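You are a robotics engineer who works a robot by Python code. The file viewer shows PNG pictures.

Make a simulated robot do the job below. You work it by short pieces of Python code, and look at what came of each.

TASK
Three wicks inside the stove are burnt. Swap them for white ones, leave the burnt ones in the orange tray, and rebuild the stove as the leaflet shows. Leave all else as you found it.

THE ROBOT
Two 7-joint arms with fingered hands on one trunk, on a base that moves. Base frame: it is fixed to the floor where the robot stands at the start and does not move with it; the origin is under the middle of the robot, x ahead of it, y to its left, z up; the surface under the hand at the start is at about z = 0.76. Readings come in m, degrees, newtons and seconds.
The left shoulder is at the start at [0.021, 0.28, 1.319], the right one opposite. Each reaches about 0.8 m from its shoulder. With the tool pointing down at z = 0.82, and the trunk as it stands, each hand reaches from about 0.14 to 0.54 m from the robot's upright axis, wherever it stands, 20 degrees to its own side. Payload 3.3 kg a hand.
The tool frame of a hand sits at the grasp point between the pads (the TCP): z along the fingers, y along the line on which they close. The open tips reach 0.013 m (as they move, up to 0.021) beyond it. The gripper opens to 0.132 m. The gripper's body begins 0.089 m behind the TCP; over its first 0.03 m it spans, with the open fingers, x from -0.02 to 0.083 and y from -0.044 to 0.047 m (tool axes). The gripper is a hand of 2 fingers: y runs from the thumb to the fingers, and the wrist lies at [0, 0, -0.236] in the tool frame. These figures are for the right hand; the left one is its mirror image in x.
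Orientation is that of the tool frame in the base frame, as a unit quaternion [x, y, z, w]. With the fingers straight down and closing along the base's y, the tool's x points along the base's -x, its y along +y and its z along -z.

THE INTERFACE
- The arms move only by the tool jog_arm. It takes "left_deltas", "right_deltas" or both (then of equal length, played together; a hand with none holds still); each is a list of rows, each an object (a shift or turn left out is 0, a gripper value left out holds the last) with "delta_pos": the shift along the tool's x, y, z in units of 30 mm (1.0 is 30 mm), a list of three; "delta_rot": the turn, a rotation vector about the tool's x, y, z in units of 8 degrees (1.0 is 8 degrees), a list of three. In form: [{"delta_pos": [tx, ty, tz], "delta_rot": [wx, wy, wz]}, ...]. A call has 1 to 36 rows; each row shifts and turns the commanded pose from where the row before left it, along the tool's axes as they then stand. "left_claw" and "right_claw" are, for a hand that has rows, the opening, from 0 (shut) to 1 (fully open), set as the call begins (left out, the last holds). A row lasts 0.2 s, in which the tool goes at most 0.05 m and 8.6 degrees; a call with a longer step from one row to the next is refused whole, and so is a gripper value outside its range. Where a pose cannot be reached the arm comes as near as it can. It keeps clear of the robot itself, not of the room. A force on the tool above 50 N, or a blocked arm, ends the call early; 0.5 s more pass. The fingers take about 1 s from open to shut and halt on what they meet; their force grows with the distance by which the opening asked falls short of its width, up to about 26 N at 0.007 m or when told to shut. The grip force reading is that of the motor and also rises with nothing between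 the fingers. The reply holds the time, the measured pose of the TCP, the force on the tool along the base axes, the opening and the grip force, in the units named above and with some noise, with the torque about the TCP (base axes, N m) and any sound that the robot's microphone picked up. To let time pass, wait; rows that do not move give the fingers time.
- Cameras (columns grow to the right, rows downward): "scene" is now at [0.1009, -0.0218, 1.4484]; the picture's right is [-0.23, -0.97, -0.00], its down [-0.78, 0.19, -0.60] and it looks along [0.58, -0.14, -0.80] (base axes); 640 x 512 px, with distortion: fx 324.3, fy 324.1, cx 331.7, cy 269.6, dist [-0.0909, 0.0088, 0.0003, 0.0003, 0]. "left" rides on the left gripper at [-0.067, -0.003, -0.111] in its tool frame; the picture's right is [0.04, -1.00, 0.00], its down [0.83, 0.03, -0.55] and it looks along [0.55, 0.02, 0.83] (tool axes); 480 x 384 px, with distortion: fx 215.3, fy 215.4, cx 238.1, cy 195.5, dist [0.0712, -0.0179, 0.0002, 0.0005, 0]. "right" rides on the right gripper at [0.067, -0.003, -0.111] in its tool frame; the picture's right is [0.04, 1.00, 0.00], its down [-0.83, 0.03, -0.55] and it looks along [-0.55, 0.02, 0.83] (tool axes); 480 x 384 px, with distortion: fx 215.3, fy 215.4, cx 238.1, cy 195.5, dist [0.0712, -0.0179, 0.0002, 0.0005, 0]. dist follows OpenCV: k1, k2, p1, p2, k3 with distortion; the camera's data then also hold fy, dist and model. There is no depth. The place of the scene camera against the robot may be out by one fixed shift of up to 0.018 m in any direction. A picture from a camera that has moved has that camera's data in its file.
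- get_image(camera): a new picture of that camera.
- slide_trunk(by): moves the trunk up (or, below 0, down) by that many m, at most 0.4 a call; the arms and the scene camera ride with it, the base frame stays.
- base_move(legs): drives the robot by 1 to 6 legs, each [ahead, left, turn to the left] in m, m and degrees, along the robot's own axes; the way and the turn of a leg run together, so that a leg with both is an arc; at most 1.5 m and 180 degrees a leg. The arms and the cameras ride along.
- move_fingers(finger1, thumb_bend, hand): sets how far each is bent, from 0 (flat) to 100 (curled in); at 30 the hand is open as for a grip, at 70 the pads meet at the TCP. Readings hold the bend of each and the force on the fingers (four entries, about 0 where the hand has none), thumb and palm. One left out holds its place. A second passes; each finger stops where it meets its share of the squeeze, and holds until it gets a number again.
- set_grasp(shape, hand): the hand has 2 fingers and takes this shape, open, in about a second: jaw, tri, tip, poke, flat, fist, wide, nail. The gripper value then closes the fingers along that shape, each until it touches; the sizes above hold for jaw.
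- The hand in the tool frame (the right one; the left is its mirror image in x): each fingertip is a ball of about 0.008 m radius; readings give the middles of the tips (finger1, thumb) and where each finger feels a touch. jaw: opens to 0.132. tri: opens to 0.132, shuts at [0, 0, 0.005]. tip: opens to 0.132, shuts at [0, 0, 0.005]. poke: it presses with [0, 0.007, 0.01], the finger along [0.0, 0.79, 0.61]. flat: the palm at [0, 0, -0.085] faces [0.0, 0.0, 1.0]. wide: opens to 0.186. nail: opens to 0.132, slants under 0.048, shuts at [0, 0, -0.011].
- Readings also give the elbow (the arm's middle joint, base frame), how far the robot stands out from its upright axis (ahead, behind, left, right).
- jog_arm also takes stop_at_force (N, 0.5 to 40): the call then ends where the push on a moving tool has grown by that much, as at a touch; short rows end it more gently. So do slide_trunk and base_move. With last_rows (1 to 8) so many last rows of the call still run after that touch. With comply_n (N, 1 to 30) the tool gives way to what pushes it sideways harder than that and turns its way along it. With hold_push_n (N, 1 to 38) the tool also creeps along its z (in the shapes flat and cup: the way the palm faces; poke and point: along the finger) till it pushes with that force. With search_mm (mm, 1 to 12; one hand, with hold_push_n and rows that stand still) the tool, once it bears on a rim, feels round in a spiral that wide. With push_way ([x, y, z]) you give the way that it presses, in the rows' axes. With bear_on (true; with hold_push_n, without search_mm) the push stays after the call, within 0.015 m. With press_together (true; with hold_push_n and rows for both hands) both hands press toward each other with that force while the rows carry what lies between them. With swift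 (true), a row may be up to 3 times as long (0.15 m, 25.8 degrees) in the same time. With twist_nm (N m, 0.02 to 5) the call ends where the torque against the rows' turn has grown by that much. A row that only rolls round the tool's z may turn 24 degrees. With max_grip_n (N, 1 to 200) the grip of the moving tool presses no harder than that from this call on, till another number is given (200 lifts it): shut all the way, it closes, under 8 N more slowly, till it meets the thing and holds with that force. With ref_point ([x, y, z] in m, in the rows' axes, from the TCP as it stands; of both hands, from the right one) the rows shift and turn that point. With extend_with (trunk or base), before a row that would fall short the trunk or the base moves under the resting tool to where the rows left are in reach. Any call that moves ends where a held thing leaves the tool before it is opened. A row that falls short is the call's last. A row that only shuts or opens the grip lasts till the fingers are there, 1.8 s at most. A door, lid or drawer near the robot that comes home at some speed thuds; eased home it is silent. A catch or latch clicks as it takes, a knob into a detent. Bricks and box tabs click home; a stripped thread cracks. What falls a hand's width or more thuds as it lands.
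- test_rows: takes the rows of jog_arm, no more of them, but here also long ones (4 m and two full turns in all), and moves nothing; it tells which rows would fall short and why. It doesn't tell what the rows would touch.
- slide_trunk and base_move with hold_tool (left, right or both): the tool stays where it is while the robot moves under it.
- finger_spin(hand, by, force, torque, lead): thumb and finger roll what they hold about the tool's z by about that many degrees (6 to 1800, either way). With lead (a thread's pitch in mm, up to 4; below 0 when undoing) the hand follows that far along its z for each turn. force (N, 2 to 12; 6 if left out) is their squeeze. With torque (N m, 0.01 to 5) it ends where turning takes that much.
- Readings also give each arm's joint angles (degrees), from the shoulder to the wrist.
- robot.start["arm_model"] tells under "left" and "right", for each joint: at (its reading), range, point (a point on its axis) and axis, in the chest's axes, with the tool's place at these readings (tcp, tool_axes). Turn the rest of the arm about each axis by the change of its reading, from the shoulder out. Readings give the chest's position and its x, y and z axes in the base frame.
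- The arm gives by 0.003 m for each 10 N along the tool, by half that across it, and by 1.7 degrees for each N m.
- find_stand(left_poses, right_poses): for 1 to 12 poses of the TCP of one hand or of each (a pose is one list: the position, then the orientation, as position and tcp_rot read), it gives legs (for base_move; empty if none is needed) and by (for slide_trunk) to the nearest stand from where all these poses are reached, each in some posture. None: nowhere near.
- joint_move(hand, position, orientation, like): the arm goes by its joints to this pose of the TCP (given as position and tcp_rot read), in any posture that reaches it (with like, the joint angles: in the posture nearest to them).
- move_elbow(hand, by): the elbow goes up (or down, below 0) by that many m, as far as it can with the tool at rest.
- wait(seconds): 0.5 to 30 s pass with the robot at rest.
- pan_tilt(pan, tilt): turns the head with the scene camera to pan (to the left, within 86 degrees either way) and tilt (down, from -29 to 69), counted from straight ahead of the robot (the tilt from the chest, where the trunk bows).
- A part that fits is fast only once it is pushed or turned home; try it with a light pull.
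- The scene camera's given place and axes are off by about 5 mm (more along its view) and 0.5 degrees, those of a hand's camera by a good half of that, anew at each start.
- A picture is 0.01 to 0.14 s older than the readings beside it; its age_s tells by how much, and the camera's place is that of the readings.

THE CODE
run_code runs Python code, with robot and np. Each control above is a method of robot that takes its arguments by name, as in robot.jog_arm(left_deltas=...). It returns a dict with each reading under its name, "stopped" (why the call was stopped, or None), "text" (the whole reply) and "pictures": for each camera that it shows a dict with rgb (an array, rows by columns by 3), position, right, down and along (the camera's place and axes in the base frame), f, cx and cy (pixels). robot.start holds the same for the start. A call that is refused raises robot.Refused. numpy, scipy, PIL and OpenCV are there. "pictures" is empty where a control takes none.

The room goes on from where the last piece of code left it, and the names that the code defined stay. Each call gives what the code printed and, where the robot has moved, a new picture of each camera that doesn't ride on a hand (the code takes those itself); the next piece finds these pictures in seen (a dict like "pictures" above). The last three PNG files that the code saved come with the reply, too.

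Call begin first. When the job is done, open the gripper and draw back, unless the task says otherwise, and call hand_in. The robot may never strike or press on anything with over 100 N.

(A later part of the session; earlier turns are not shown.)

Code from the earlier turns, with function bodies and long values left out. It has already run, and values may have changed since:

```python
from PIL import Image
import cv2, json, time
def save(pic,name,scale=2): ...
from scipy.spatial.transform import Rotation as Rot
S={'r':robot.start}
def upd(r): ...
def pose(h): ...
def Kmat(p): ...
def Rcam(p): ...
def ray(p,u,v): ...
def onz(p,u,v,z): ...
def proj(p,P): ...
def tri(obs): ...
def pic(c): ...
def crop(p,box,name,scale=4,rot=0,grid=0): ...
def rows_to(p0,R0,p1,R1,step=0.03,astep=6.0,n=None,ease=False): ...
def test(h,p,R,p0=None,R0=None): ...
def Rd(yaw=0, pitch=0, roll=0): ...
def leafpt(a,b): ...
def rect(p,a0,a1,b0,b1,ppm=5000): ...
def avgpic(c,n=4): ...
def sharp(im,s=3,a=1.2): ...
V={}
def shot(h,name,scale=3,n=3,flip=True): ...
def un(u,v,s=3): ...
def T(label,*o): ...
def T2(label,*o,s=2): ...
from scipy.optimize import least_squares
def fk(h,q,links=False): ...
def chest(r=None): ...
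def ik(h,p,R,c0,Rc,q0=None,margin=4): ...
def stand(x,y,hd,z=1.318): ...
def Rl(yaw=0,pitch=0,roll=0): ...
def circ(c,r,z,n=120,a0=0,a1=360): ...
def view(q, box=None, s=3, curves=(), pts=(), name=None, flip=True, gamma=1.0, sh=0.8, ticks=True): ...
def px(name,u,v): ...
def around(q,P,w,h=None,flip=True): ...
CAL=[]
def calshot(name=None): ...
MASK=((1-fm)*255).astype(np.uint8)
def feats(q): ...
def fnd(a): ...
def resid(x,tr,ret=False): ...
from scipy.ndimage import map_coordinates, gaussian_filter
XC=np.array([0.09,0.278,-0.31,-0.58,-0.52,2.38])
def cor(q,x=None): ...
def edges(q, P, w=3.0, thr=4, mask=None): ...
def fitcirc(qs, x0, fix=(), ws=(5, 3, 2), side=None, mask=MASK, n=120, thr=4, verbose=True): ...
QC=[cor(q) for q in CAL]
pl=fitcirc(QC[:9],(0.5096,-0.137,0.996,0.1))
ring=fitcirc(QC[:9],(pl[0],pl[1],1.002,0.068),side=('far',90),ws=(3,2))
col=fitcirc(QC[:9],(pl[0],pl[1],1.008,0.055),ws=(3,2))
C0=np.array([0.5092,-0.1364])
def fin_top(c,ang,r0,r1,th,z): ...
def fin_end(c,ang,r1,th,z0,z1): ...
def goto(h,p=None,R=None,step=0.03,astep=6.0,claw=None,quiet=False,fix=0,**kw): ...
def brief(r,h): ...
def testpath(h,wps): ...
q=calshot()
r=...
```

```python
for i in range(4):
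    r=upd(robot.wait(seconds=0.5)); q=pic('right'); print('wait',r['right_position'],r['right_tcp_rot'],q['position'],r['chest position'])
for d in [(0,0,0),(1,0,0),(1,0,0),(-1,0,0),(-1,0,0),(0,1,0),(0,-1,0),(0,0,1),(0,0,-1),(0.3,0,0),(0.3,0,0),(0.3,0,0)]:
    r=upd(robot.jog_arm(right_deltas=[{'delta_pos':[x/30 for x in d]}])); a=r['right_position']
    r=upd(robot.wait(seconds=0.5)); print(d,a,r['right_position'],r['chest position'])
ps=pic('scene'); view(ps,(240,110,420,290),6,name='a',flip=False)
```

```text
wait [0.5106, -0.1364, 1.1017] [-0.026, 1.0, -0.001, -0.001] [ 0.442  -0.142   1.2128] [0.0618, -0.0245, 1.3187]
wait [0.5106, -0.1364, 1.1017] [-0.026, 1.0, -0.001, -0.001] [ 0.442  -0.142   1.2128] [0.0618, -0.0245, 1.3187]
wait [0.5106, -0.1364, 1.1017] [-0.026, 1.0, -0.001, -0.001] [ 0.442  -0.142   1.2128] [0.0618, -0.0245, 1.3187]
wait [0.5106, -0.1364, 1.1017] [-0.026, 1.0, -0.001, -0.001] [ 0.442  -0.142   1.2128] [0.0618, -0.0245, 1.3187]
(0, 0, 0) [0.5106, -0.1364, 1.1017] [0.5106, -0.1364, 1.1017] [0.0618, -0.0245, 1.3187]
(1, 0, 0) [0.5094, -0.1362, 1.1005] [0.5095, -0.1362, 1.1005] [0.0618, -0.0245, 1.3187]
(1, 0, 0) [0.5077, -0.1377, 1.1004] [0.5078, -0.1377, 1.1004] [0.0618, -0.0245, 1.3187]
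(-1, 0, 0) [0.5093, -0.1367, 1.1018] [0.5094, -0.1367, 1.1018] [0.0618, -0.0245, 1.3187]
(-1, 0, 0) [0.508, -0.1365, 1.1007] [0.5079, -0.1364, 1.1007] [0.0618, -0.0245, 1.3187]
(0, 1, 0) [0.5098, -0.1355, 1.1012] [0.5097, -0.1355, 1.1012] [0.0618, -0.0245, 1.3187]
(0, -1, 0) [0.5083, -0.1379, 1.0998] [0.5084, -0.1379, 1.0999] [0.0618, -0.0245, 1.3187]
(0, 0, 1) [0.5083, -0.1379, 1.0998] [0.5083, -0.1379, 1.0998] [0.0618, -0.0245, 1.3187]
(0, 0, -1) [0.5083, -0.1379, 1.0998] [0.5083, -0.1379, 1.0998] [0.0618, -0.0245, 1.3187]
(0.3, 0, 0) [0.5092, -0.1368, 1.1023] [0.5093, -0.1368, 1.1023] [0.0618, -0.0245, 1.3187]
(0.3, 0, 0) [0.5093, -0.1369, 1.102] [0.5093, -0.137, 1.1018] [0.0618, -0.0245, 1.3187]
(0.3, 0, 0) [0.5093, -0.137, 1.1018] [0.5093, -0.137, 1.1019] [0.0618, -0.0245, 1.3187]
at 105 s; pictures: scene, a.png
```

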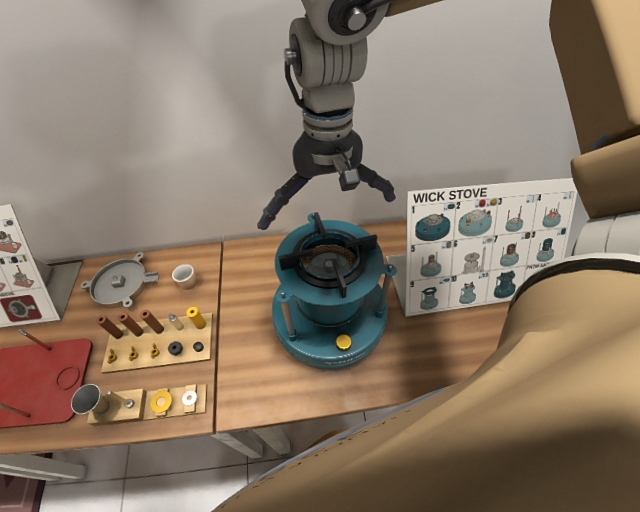

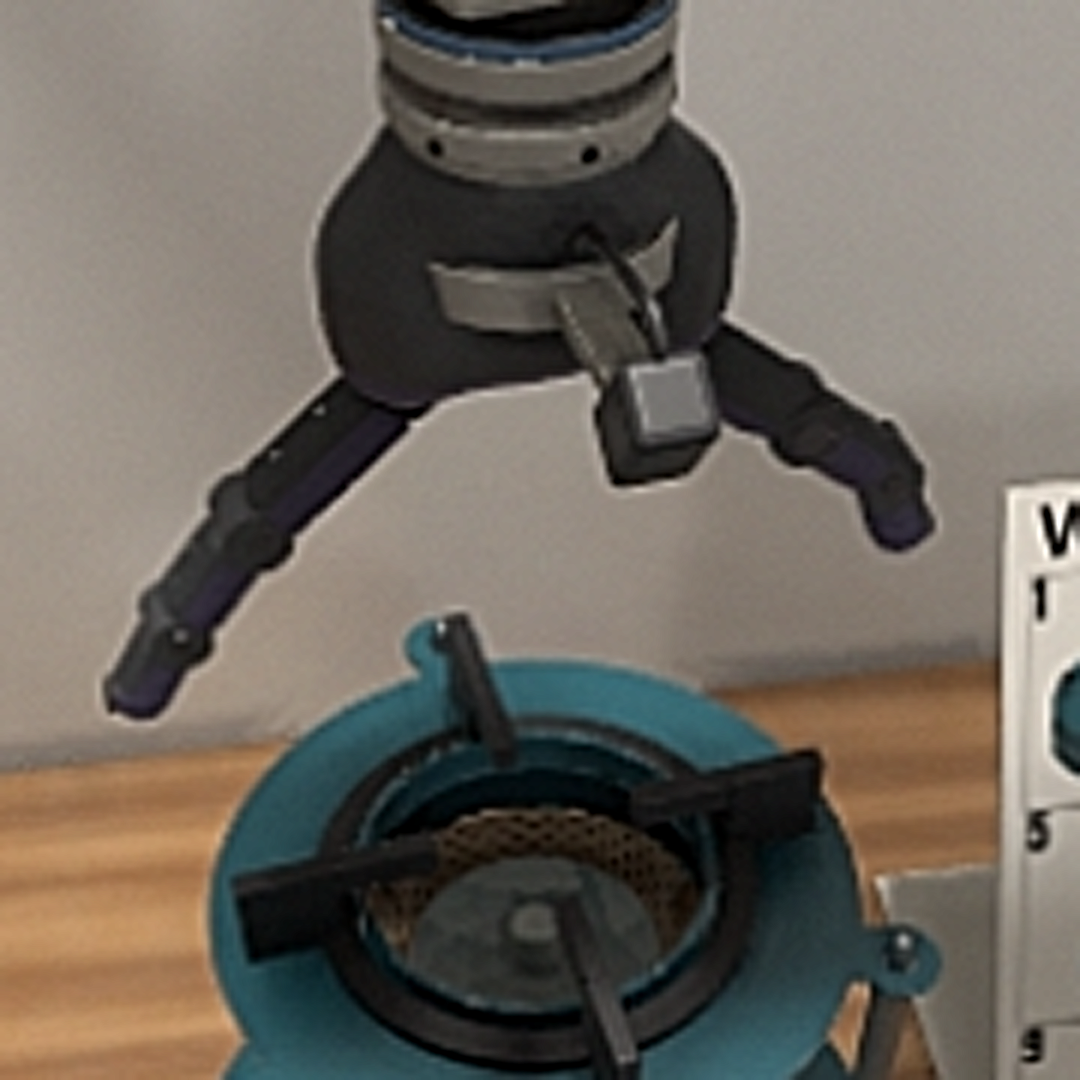

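```python
P,R=pose('right')
def onplane(q,u,v,P0,n):
    d=ray(q,u,v); o=q['position']; return o+d*((P0-o)@n)/(d@n)
for u,v in [(132,690),(178,622),(250,520),(390,390),(898,520),(885,465),(800,415),(720,350)]:
    print(R.inv().apply(onplane(*px('a',u,v),P,R.apply([1,0,0]))-P))
print(S['r']['right_joint angles'],S['r']['right_elbow'])
c0,Rc=chest()
for p_ in [[0.44,-0.38,1.03],[0.45,-0.33,1.03],[0.39,-0.45,0.93],[0.33,-0.505,0.85],[0.33,-0.505,0.77],[0.365,-0.315,0.85],[0.365,-0.315,0.77],[0.34,-0.68,0.8]]:
    q,e,ea=ik('right',p_,Rd(3),c0,Rc,q0=[100,70,-125,110,-45,0,60],margin=2); 
    el=c0+Rc@fk('right',q,True)[2][3]
    print(p_,'e=%.0f/%.0f q=%s'%(e,ea,np.round(q).astype(int)),el)
```

```text
[ 0.      0.1132 -0.0102]
[ 0.      0.0991 -0.0286]
[-0.      0.0785 -0.0545]
[ 0.      0.0438 -0.0826]
[ 0.     -0.0875 -0.0133]
[ 0.     -0.081  -0.0328]
[ 0.     -0.0559 -0.0536]
[ 0.     -0.0337 -0.0768]
[129.5, 35.3, -127.2, 112.5, -66.7, 24.0, 92.7] [0.4384, -0.3253, 1.4625]
[0.44, -0.38, 1.03] e=0/0 q=[ 26  99 -29 131 -82   4  58] [ 0.3136 -0.5342  1.3621]
[0.45, -0.33, 1.03] e=1/0 q=[ 143   79 -145  133  -82    4   70] [ 0.3603 -0.5063  1.3623]
[0.39, -0.45, 0.93] e=0/0 q=[  89  109 -113  123  -69  -12   33] [ 0.242  -0.5604  1.3112]
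[0.33, -0.505, 0.85] e=0/0 q=[  77  110 -133  112  -35  -13   14] [ 0.2289 -0.5627  1.3196]
[0.33, -0.505, 0.77] e=0/0 q=[  58   84 -145   97   -3  -10   26] [ 0.3306 -0.5251  1.2758]
[0.365, -0.315, 0.85] e=0/0 q=[  82   71 -138  128  -43  -32   64] [ 0.3982 -0.4743  1.2841]
[0.365, -0.315, 0.77] e=0/0 q=[  66   60 -137  111  -25  -31   57] [ 0.4143 -0.4394  1.2354]
[0.34, -0.68, 0.8] e=0/0 q=[  27   81 -139   55   24   24   39] [ 0.3137 -0.5291  1.2534]
at 105 s; pictures: none, as the robot has not moved
```

```python
r=upd(robot.slide_trunk(by=0.1)); print(r['chest position'],r['right_position'],r['trunk travel left (down, up)'])
goto('right',[*C0,1.08],Rd(3))
testpath('right',[([*C0,1.02],Rd(3)),([*C0,1.05],Rd(3)),([0.44,-0.35,1.04],Rd(3)),([0.39,-0.35,0.9],Rd(3)),([0.365,-0.315,0.85],Rd(3)),([0.365,-0.315,0.78],Rd(3))])
testpath('right',[([*C0,1.02],Rd(3)),([*C0,1.04],Rd(3)),([0.43,-0.38,1.03],Rd(3)),([0.37,-0.45,0.90],Rd(3)),([0.33,-0.505,0.85],Rd(-27)),([0.33,-0.505,0.765],Rd(-27))])
testpath('right',[([*C0,1.14],Rd(3)),([0.39,0.05,1.14],Rd(3)),([0.39,0.05,0.86],Rd(3))])
```

```text
[0.0594, -0.0238, 1.4194] [0.5087, -0.1375, 1.1997] [-0.7, 0.061]
right pos [ 0.5095 -0.1349  1.0812] F [-1.1, -0.3, 0.8] T [0.01, 0.01, 0.01] w 0.1852 g 0.0 ff [0.1, 0.0, 0.0, 0.1, 0.1, 0.0] stop None t 108.0
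   err mm [0.3 1.5 1.2] deg 0.42
every row is in reach
right fingertips at the last pose, as now bent (base frame): [[0.359, -0.212, 0.792], [0.37, -0.415, 0.794]]
every row is in reach
right fingertips at the last pose, as now bent (base frame): [[0.376, -0.413, 0.776], [0.284, -0.594, 0.779]]
every row is in reach
right fingertips at the last pose, as now bent (base frame): [[0.384, 0.152, 0.873], [0.395, -0.051, 0.876]]
at 108 s; pictures: scene
```

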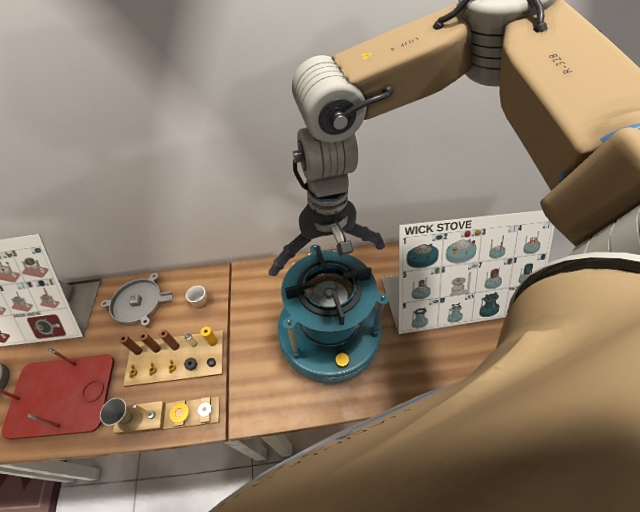

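```python
def ortho(q,z,x0,x1,y0,y1,ppm=2000,curves=(),name=None,gamma=0.8,grid=0.05,pts=()):
    X,Y=np.meshgrid(np.arange(x1,x0,-1/ppm),np.arange(y1,y0,-1/ppm),indexing='ij')
    P=np.stack([X,Y,np.full_like(X,z)],-1).reshape(-1,3)
    Q=(P-q['position'])@Rcam(q); n=Q[:,:2]/np.maximum(Q[:,2:],1e-3); r2=(n**2).sum(1); k1,k2,p1,p2,_=q['dist']
    f=1+k1*r2+k2*r2**2
    u=(n[:,0]*f+2*p1*n[:,0]*n[:,1]+p2*(r2+2*n[:,0]**2))*q['f']+q['cx']; v=(n[:,1]*f+p1*(r2+2*n[:,1]**2)+2*p2*n[:,0]*n[:,1])*q['fy']+q['cy']
    u[r2>2.4]=-10
    im=cv2.remap(q['rgb'],u.reshape(X.shape).astype(np.float32),v.reshape(X.shape).astype(np.float32),cv2.INTER_CUBIC)
    im=(255*(im/255.)**gamma).astype(np.uint8)
    tp=lambda P:np.c_[(y1-P[:,1])*ppm,(x1-P[:,0])*ppm]
    cols=[(255,0,0),(0,255,0),(255,255,0),(255,0,255),(0,255,255),(255,128,0),(128,128,255)]
    if grid:
        for x in np.arange(np.ceil(x0/grid)*grid,x1,grid):
            v_=int(round((x1-x)*ppm)); cv2.line(im,(0,v_),(8,v_),(255,255,255),1); cv2.putText(im,'%.3f'%x,(10,v_+4),0,0.4,(255,255,255),1)
        for y in np.arange(np.ceil(y0/grid)*grid,y1,grid):
            u_=int(round((y1-y)*ppm)); cv2.line(im,(u_,0),(u_,8),(255,255,255),1); cv2.putText(im,'%.3f'%y,(u_-20,22),0,0.4,(255,255,255),1)
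    for i,cv in enumerate(curves): cv2.polylines(im,[np.round(tp(np.array(cv))*16).astype(np.int32)],False,cols[i%7],1,cv2.LINE_AA,4)
    for i,P_ in enumerate(pts):
        u_=tp(np.array([P_]))[0]; cv2.drawMarker(im,(int(round(u_[0])),int(round(u_[1]))),cols[i%7],cv2.MARKER_CROSS,10,1)
    if name: Image.fromarray(im).save(name+'.png')
    return im
def pol(c,r,a): return np.array(c[:2])+r*np.array([np.cos(np.radians(a)),np.sin(np.radians(a))])
B1=np.array([0.355,-0.30]);B2=np.array([0.33,-0.505]);A1=np.array([0.385,0.055]);A2=np.array([0.53,0.065])
cv=[circ(C0,0.132,0.76),circ(B1,0.068,0.76),circ(B2,0.1,0.76),circ(A1,0.068,0.76),circ(A2,0.055,0.76)]+[fin_top(B1,3+90*k,0.03,0.088,0.007,.76) for k in range(4)]+[circ(pol(B2,0.111,a-30),0.013,0.76) for a in (3,123,-117)]
ortho(QC[12],0.76,0.2,0.85,-0.8,0.2,1400,cv,'a')
ortho(QC[3],0.76,0.2,0.85,-0.4,0.3,1400,cv,'b')
```

```text
at 108 s; pictures: a.png, b.png
```

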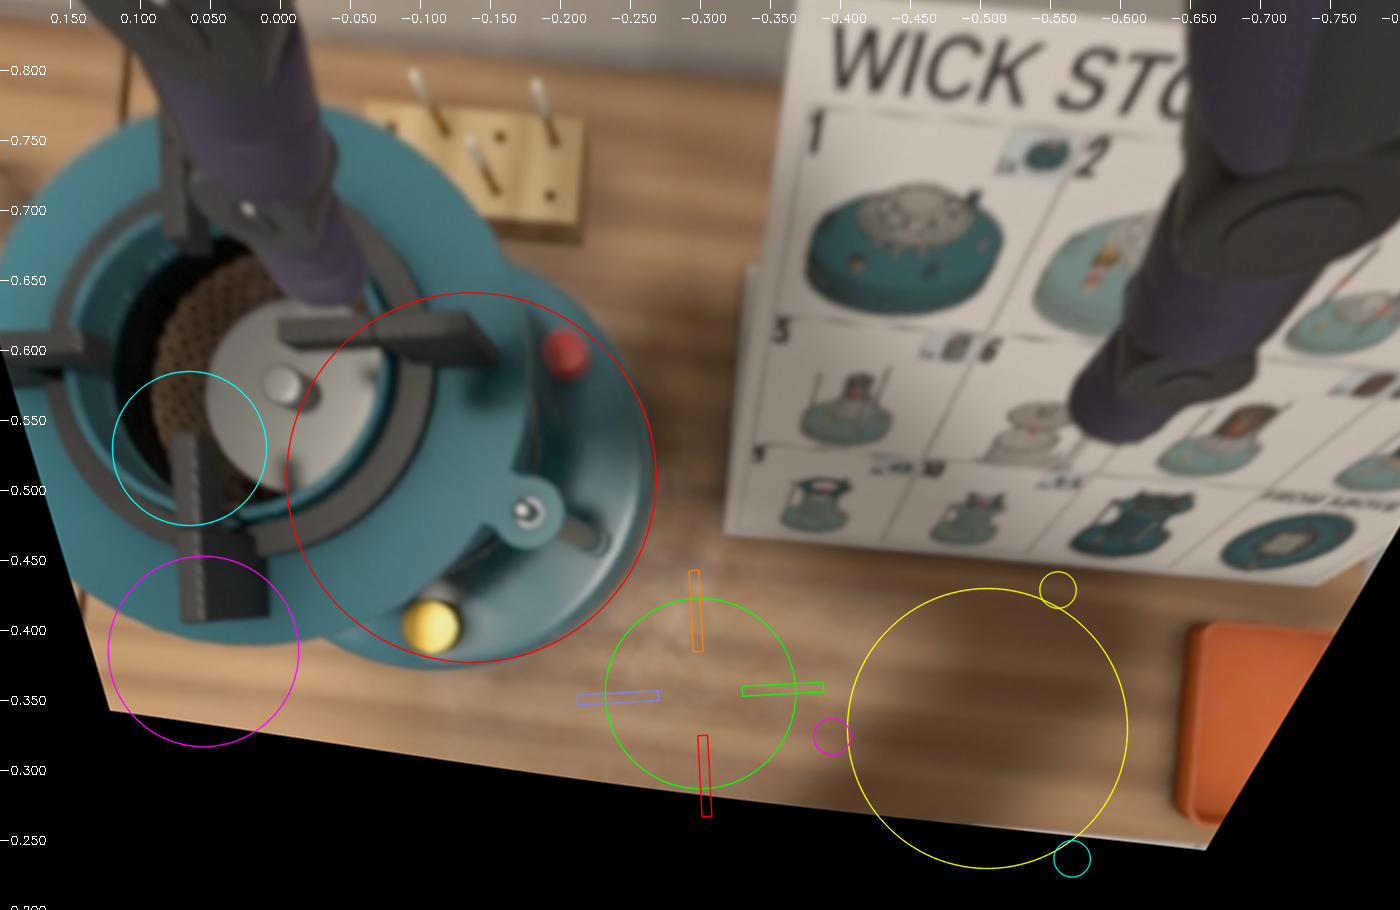

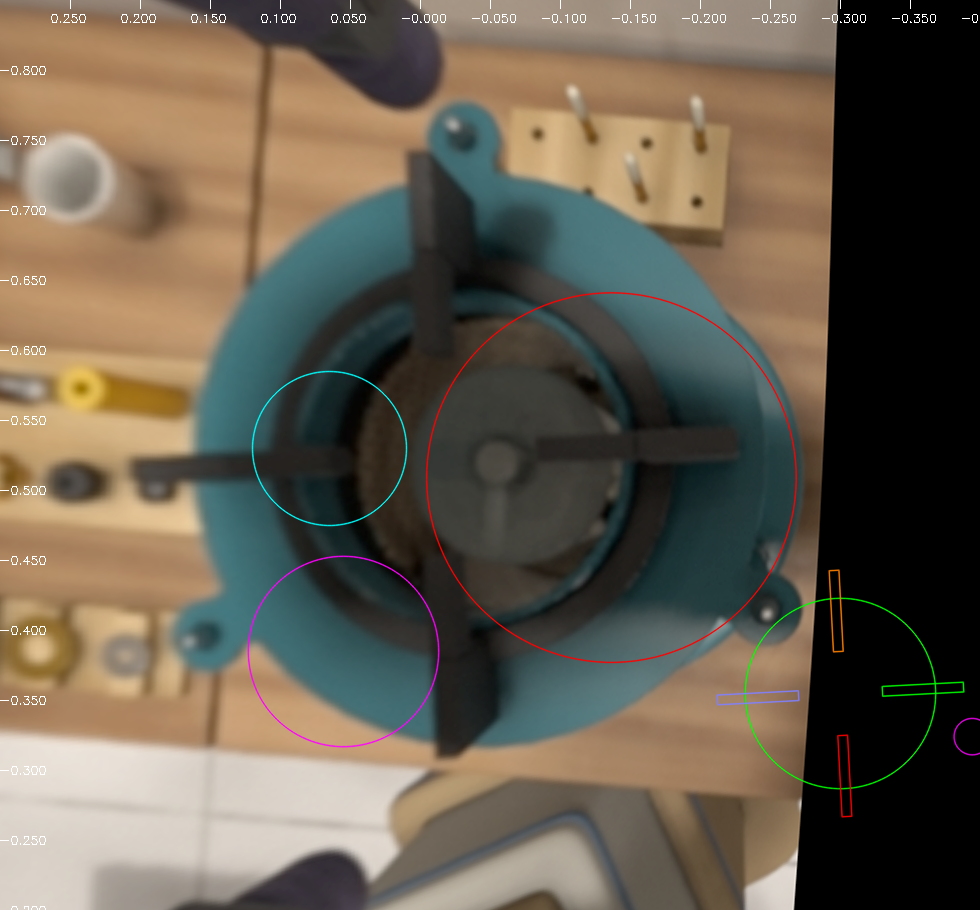

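```python
goto('right',[*C0,1.12],Rd(-10),quiet=True)
r=upd(robot.set_grasp(shape='jaw',hand='right'))
ims=[]
JT=[]
for cl in [1.0,0.85,0.7,0.55,0.44,0.3,0.15,0.05]:
    r=upd(robot.jog_arm(right_deltas=[{}]*3,right_claw=cl)); print(cl,r['right_fingertips'],r['right_bend'],r['right_gripper_width'])
    JT.append((cl,r['right_fingertips']))
    if cl in (1.0,0.85,0.44,0.05):
        ps=pic('scene'); ims.append(view(ps,around(ps,pose('right')[0]+[0,0,0.03],130,100,flip=False),5,flip=False,gamma=0.7)[:495,:645])
        q=cor(calshot()); q['tips']=r['right_fingertips']; V['jaw%g'%cl]=q
Image.fromarray(np.vstack([np.hstack(ims[:2]),np.hstack(ims[2:])])).save('a.png')
def tips_world(r=None):
    r=r or S['r']; P,R=np.array(r['right_position']),Rot.from_quat(r['right_tcp_rot']); return P+R.apply(r['right_fingertips'])
def ballcurve(q,c,rad=0.008):
    d=c-q['position']; d/=np.linalg.norm(d); a=np.cross(d,[0,0,1.]); a/=np.linalg.norm(a); b=np.cross(d,a); t=np.linspace(0,2*np.pi,60)
    return c+rad*(np.cos(t)[:,None]*a+np.sin(t)[:,None]*b)
tw=tips_world(); view(q,(160,110,320,260),7,[ballcurve(q,t) for t in tw],name='b',gamma=0.6)
```

```text
1.0 [[0.0, 0.0742, 0.0053], [-0.0008, -0.0747, 0.0056]] [30.0, 30.0] 0.132
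0.85 [[-0.0007, 0.064, 0.0053], [-0.0002, -0.0642, 0.0054]] [36.0, 37.0] 0.1103
0.7 [[-0.0007, 0.0542, 0.0048], [-0.0008, -0.054, 0.0054]] [42.0, 42.0] 0.092
0.55 [[-0.0002, 0.0446, 0.0051], [0.0006, -0.0448, 0.0055]] [48.0, 48.0] 0.0726
0.44 [[0.0003, 0.036, 0.0056], [-0.0006, -0.0379, 0.0046]] [53.0, 53.0] 0.0576
0.3 [[-0.0001, 0.0282, 0.0057], [0.0003, -0.0274, 0.004]] [58.0, 58.0] 0.0388
0.15 [[-0.0002, 0.0178, 0.0053], [0.0003, -0.0188, 0.0051]] [64.0, 64.0] 0.0205
0.05 [[-0.0001, 0.0105, 0.005], [0.0008, -0.0121, 0.0045]] [68.0, 68.0] 0.0058
at 123 s; pictures: scene, a.png, b.png
```

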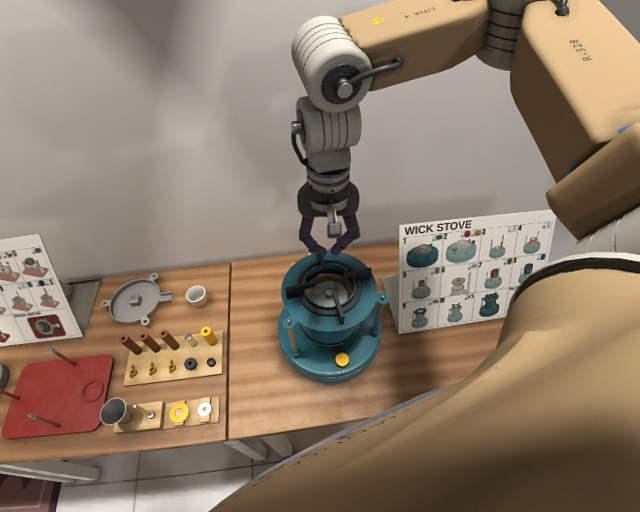

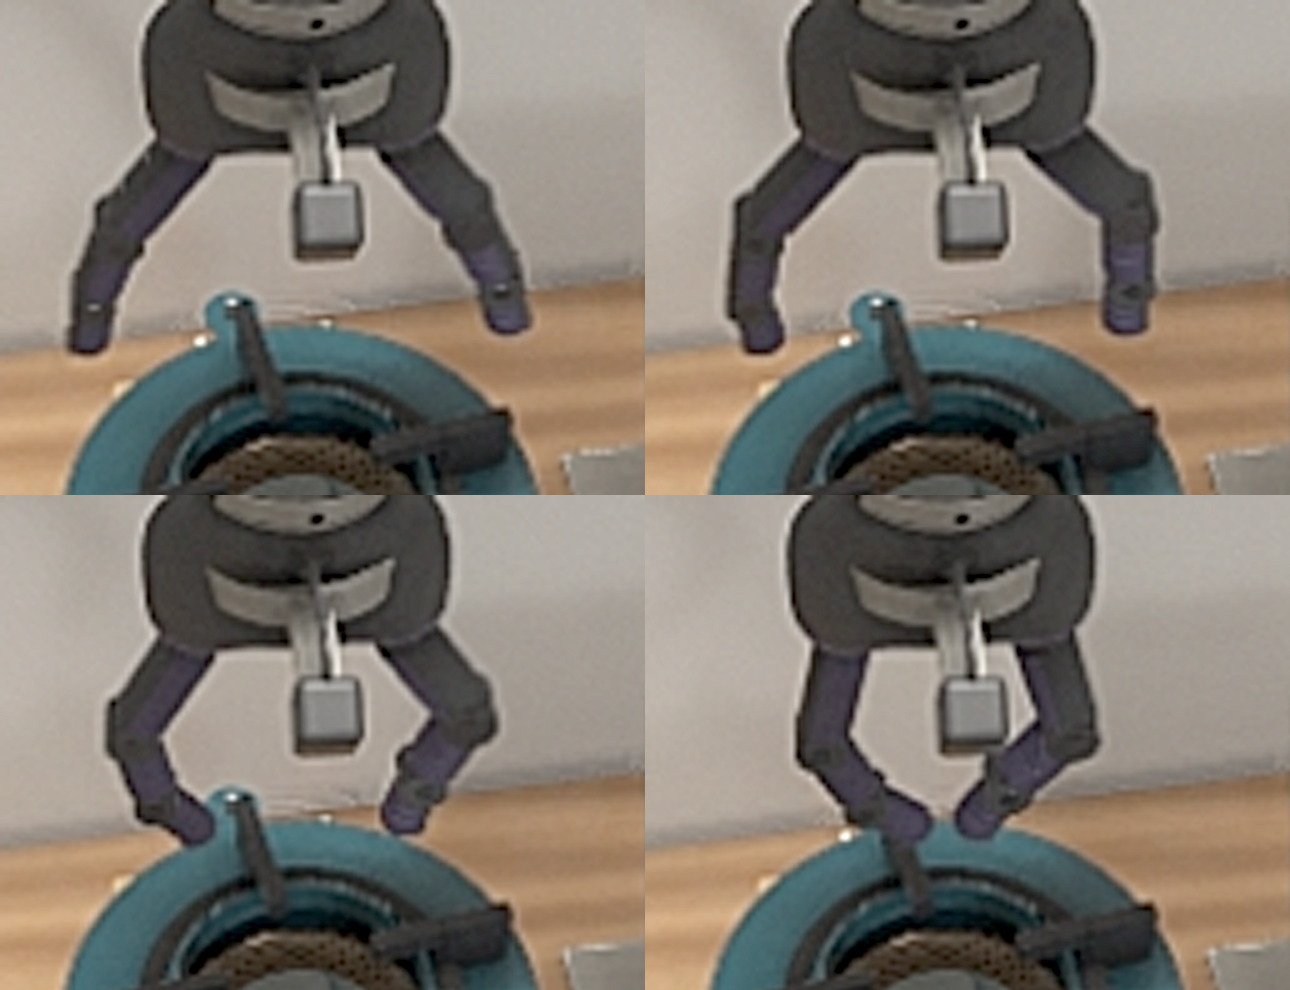

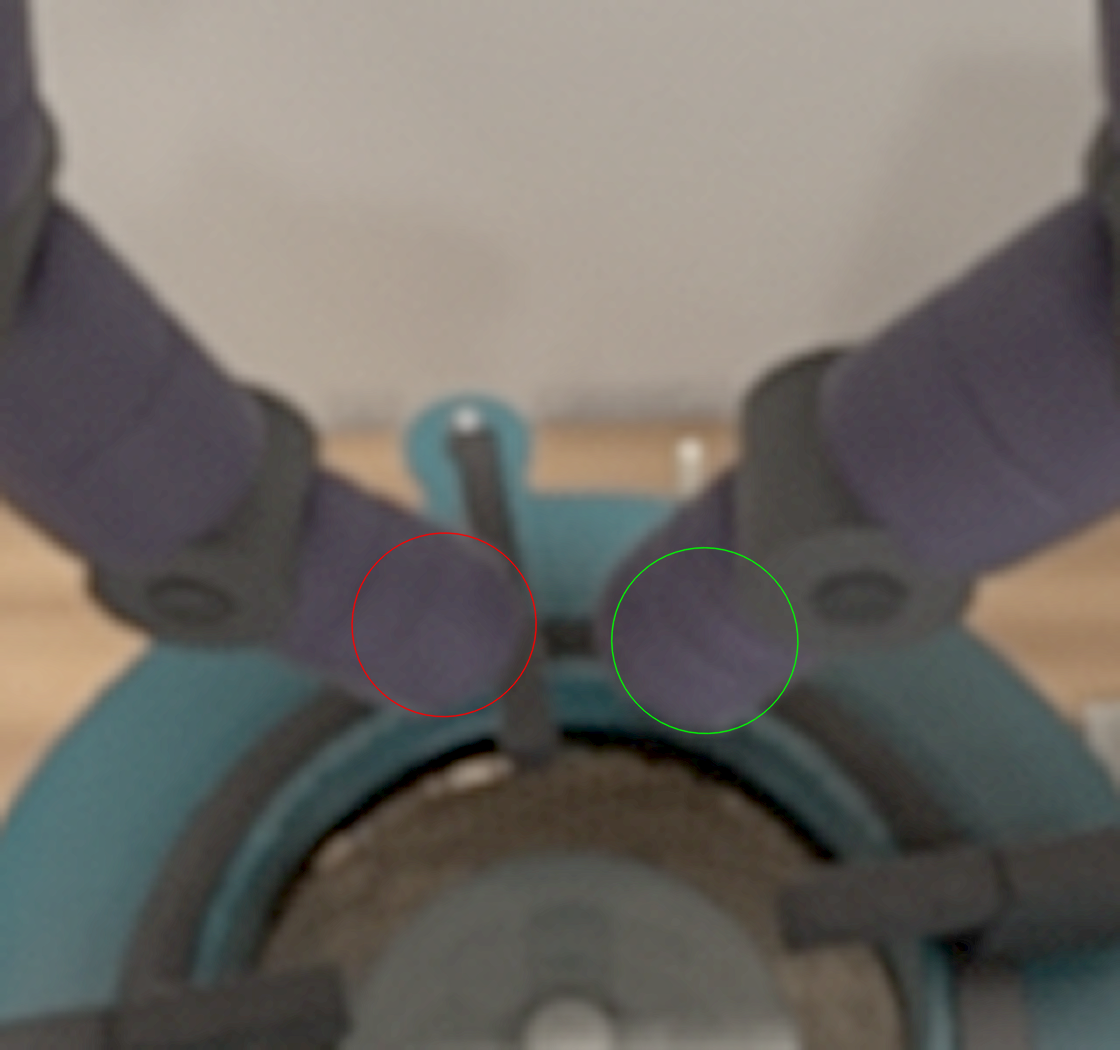

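```python
CMD={}
def sync(h='right'): CMD[h]=pose(h)
def mv(p=None,R=None,h='right',step=0.025,astep=5.0,claw=None,quiet=True,gain=0.3,tail=0,**kw):
    if h not in CMD: sync(h)
    p0,R0=CMD[h]; pm,Rm=pose(h)
    if np.linalg.norm(pm-p0)>0.006 or np.degrees((Rm.inv()*R0).magnitude())>2.5: sync(h); p0,R0=CMD[h]
    p=p0.copy() if p is None else np.array(p,float); R=R0 if R is None else R
    rows=rows_to(p0,R0,p,R,step,astep)+[{}]*tail
    for i in range(0,len(rows),36):
        a={h+'_deltas':rows[i:i+36]}
        if claw is not None: a[h+'_claw']=claw
        r=upd(robot.jog_arm(**a,**kw))
        if r['stopped']: break
    short='out of reach' in r['text']
    pe,Re=pose(h); e=np.linalg.norm(pe-p); ea=np.degrees((Re.inv()*R).magnitude())
    if r['stopped'] or short: sync(h)
    else: CMD[h]=(p+gain*(pe-p), R*Rot.from_rotvec(gain*(R.inv()*Re).as_rotvec()))
    r['bad']=bool(short or r['stopped'] or e>0.005)
    if not quiet or r['bad']:
        brief(r,h); print('   err mm',np.round((pe-p)*1000,1),'deg %.2f'%ea)
    return r
def fine(p,R,tol=0.0005,tolz=0.0015,tola=0.5,n=12,h='right',off=None,quiet=False):
    p=np.array(p,float)
    for k in range(n):
        pe,Re=pose(h); d=pe-p
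        if off is not None: d=d+Re.apply(off)-R.apply(off)
        if np.linalg.norm(d[:2])<tol and abs(d[2])<tolz and np.degrees((Re.inv()*R).magnitude())<tola: break
        r=mv(p,R,h,gain=0.45)
        if r['bad']: break
    pe,Re=pose(h)
    if not quiet: print('fine',k,np.round((pe-p)*1000,1),'deg %.2f'%np.degrees((Re.inv()*R).magnitude()))
def force(t=1.0,h='right'):
    r=upd(robot.wait(seconds=t)); return np.array(r[h+'_force']),np.array(r[h+'_ft_torque'])
def look():
    q=calshot(); CAL.pop(); return cor(q)
sync()
PS=np.array([*pol(C0,0.0592,-87),1.026]); R3=Rd(3)
mv(PS+[0,0,0.04],R3,claw=0.56); fine(PS+[0,0,0.04],R3)
print(force())
r=mv(PS,R3,step=0.005,stop_at_force=3,quiet=False); fine(PS,R3)
q=look(); cv=[fin_top(C0,3+90*k,0.03,0.0885,0.008,1.027) for k in range(4)]+[ballcurve(q,t) for t in tips_world()]
view(q,(100,100,380,300),5,cv,name='a',gamma=0.6)
```

```text
fine 5 [-0.3 -0.4 -0.1] deg 0.29
(array([0.4, 0.6, 0.9]), array([0., 0., 0.]))
right pos [ 0.5112 -0.1957  1.0244] F [0.0, -0.5, -0.1] T [0.02, -0.03, 0.03] w 0.0737 g 0.0 ff [0.1, 0.0, 0.0, 0.0, 0.0, 0.0] stop None t 130.1
   err mm [-1.1 -0.2 -1.6] deg 0.26
fine 6 [0.  0.  0.6] deg 0.26
at 134 s; pictures: scene, a.png
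```

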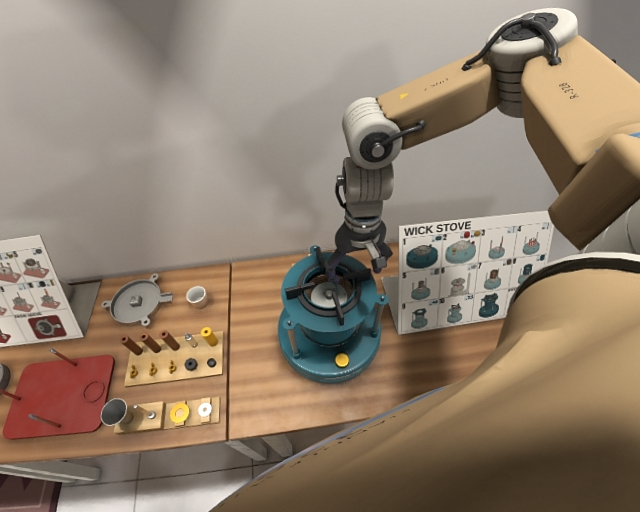

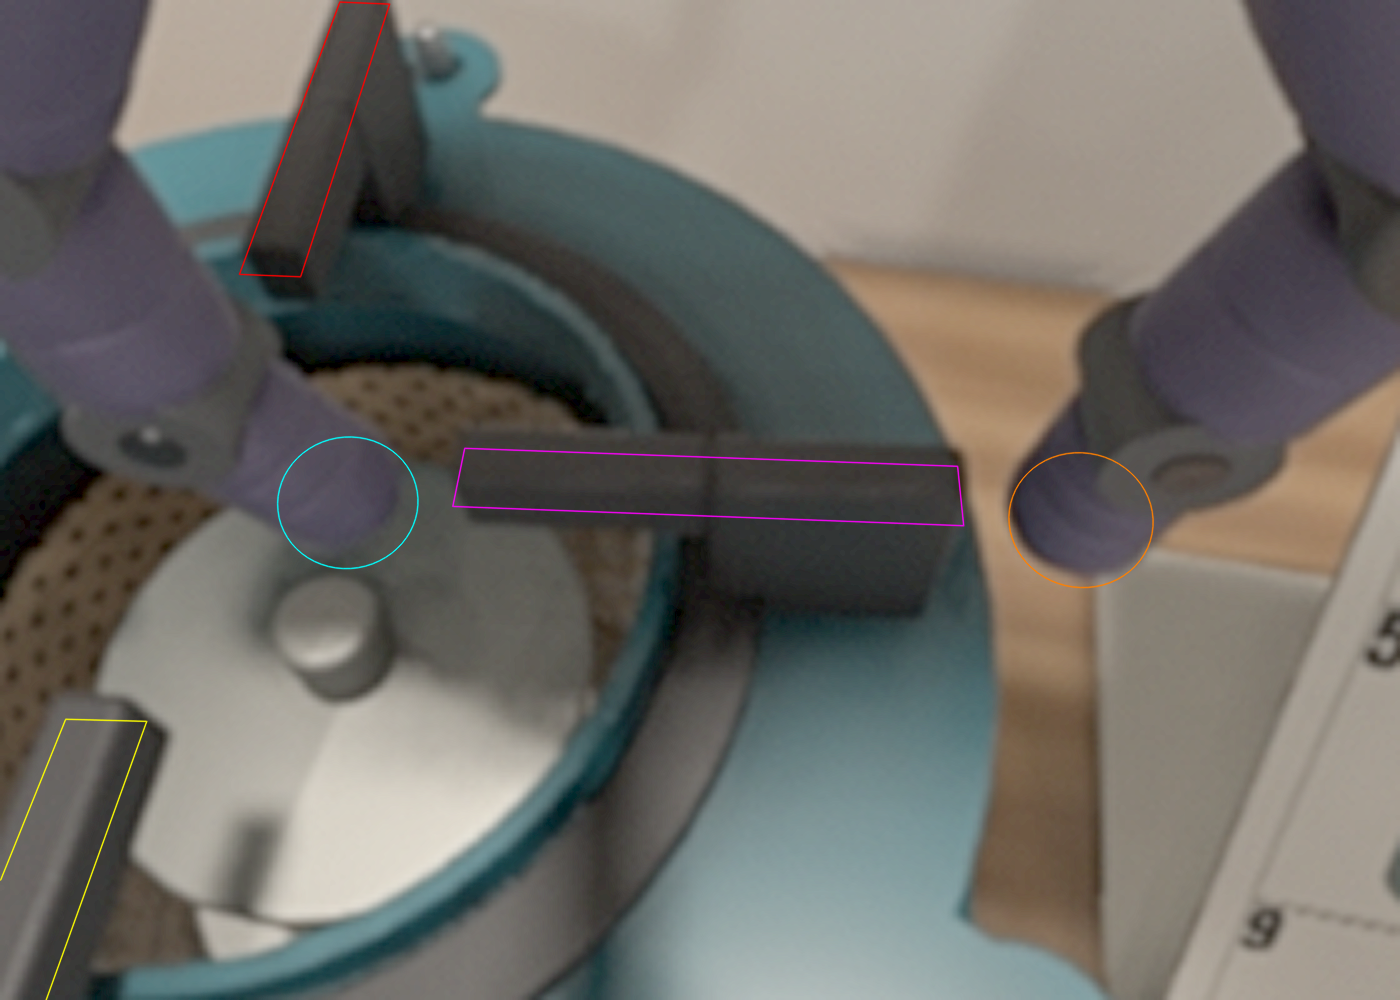

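```python
print(S['r']['right_fingertips'],q['age_s'])
M0=np.ones((384,480),np.uint8)
fitcirc([q],pl,fix=(2,3),mask=M0,side=('far',180))
fitcirc([q],pl,fix=(3,),mask=M0)
view(q,None,3,[circ(pl,pl[3],pl[2]),circ(ring,ring[3],ring[2]),circ(col,col[3],col[2])],name='a',gamma=0.6)
ims=[]
for k,hw in [('jaw1',0.0742),('jaw0.85',0.064),('jaw0.44',0.037),('jaw0.05',0.0113)]:
    qq=V[k]; P,R=qq['tcp']; tw=P+R.apply([[0,hw,0.005],[0,-hw,0.005]])
    ims.append(np.vstack([view(qq,np.round(around(qq,t,50,50)),7,[ballcurve(qq,t)],gamma=0.55) for t in tw]))
Image.fromarray(np.hstack(ims)).save('b.png')
```

```text
[[0.0003, 0.0437, 0.0062], [-0.0004, -0.0443, 0.0047]] 0.032
circle [ 0.5108 -0.1355  0.995   0.0998] n 66 med 0.1
circle [ 0.5108 -0.1355  0.995   0.0998] n 64 med 0.11
at 134 s; pictures: a.png, b.png
```

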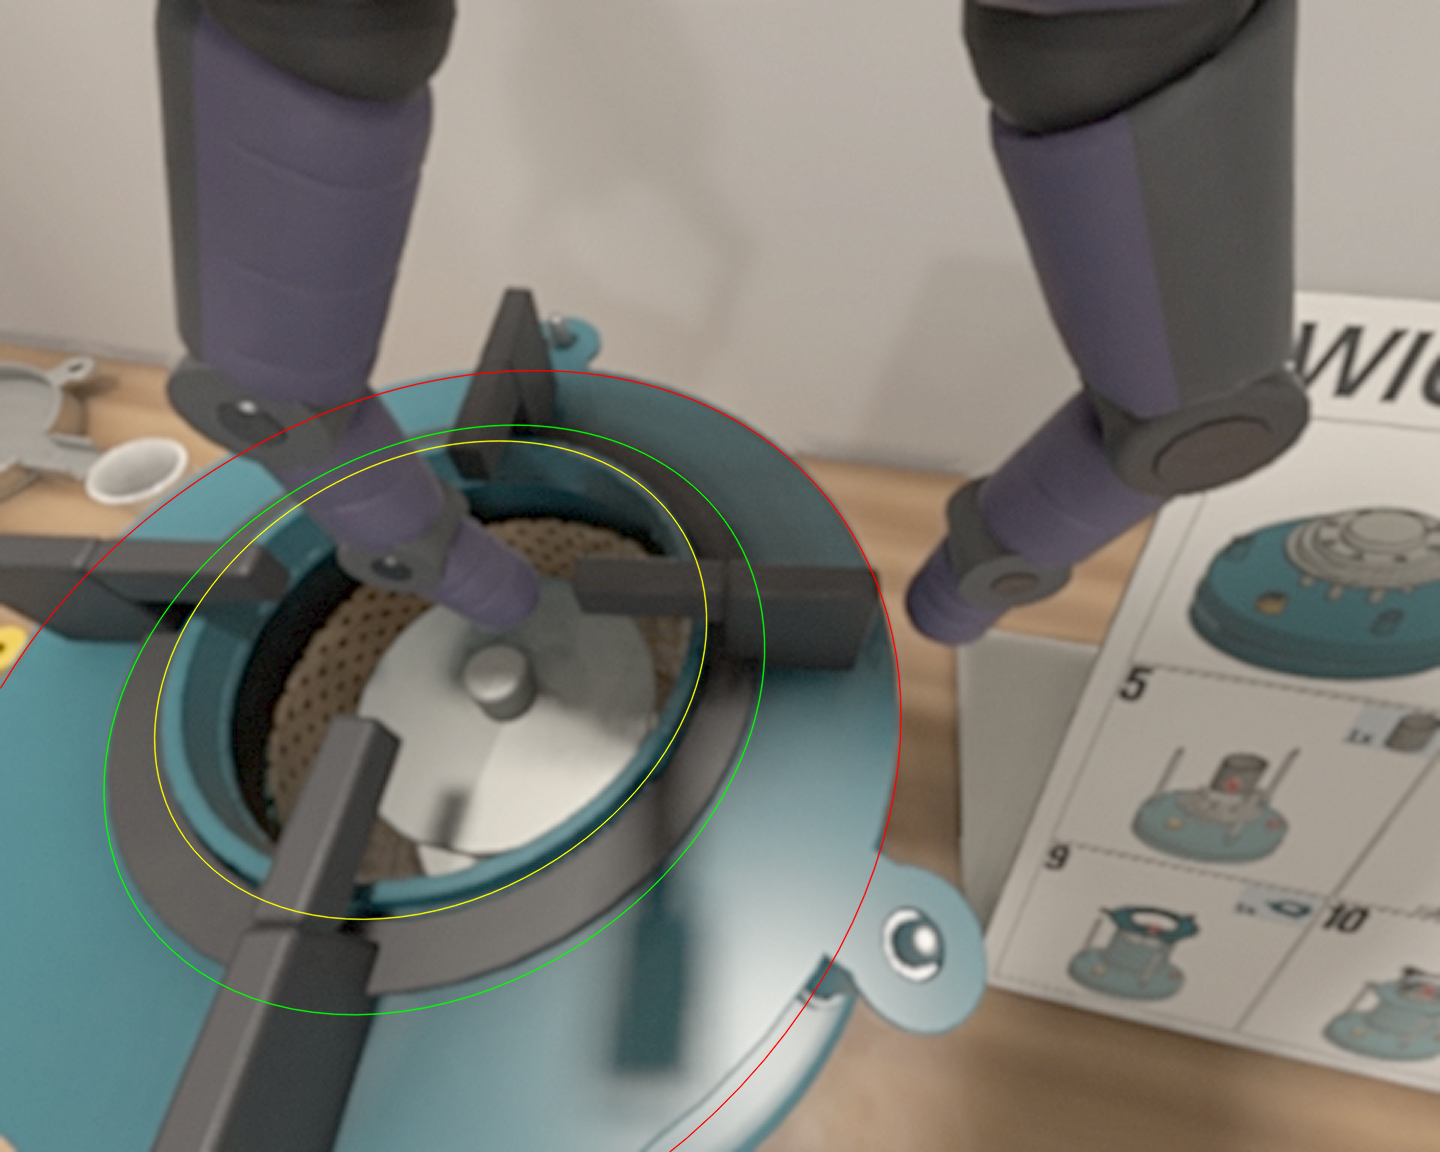

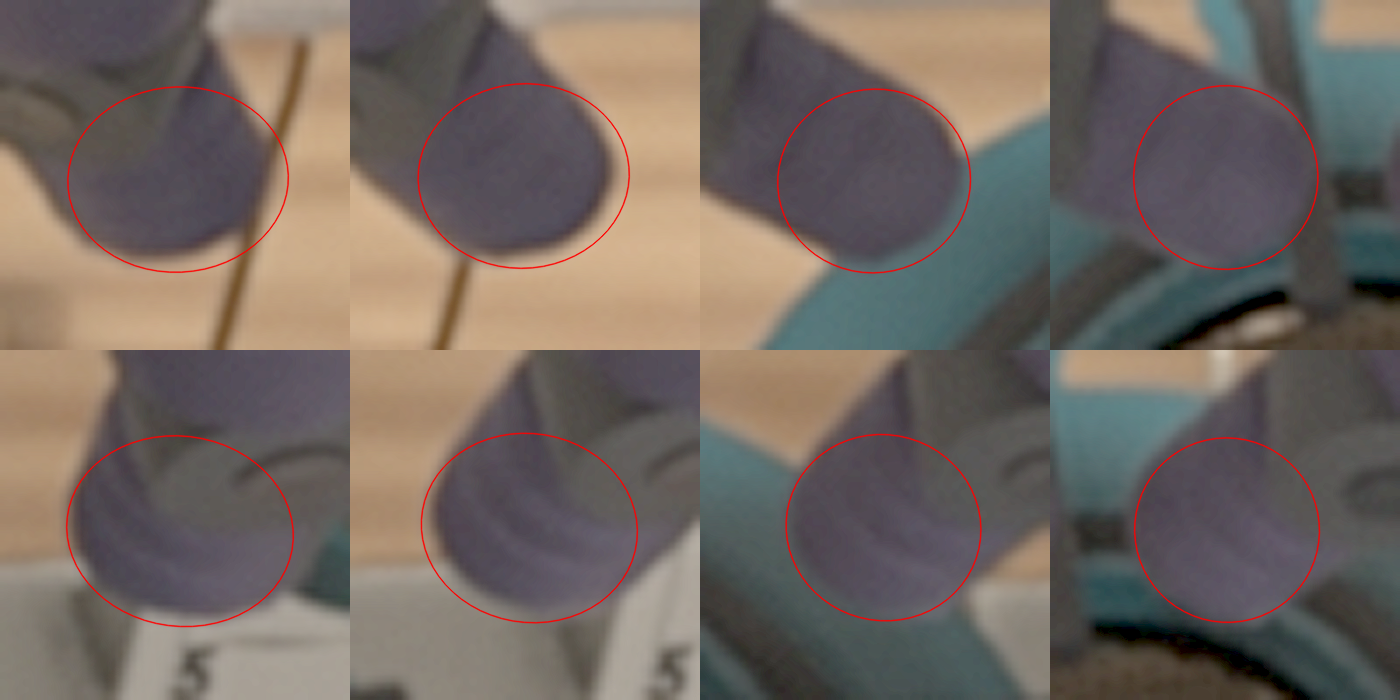

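```python
C1=np.array([0.511,-0.1356])
PS=np.array([*pol(C1,0.0592,-87),1.0262])
fine(PS,R3)
F0=force(2); print('F0',F0)
def grip(claw=0.0,n=4,mg=None,h='right'):
    kw={} if mg is None else {'max_grip_n':mg}
    r=upd(robot.jog_arm(**{h+'_deltas':[{}]*n,h+'_claw':claw},**kw)); brief(r,h); print('   tips',r[h+'_fingertips']); return r
r=grip(0.0,6,mg=16)
REC={'stand':pose('right')}
r=mv(PS+[0,0,0.005],R3,step=0.002,quiet=False)
F1=force(2); print('F1',F1,S['r']['right_fingertips'],S['r']['right_gripper_width'])
q=look(); dz=pose('right')[0][2]-REC['stand'][0][2]; print(dz)
view(q,None,3,[circ(C1,0.0682,1.0018+dz)]+[fin_top(C1,3+90*k,0.03,0.0885,0.008,1.027+dz) for k in range(4)],name='a',gamma=0.6)
```

```text
fine 8 [-0.1 -0.2 -0.2] deg 0.36
F0 (array([ 0.6, -0.3, -0.1]), array([ 0.02, -0.03, -0.01]))
right pos [ 0.5145 -0.1949  1.0261] F [-1.7, 0.4, 1.1] T [0.01, -0.03, -0.03] w 0.054 g 15.6 ff [15.0, 0.0, 0.1, 0.1, 15.3, 0.0] stop None t 141.7
   tips [[0.0002, 0.0331, 0.0043], [-0.0009, -0.0375, 0.0038]]
right pos [ 0.5137 -0.1943  1.0306] F [-0.5, 0.9, -2.5] T [-0.1, 0.0, 0.01] w 0.0538 g 16.0 ff [15.2, 0.0, 0.1, 0.0, 14.8, 0.0] stop None t 143.0
   err mm [-0.4  0.4 -0.6] deg 0.26
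F1 (array([ 0. , -0.7, -3.9]), array([-0.14,  0.03,  0.01])) [[0.0002, 0.0331, 0.0043], [-0.0004, -0.0367, 0.0036]] 0.0538
0.0045999999999999375
at 145 s; pictures: scene, a.png
```

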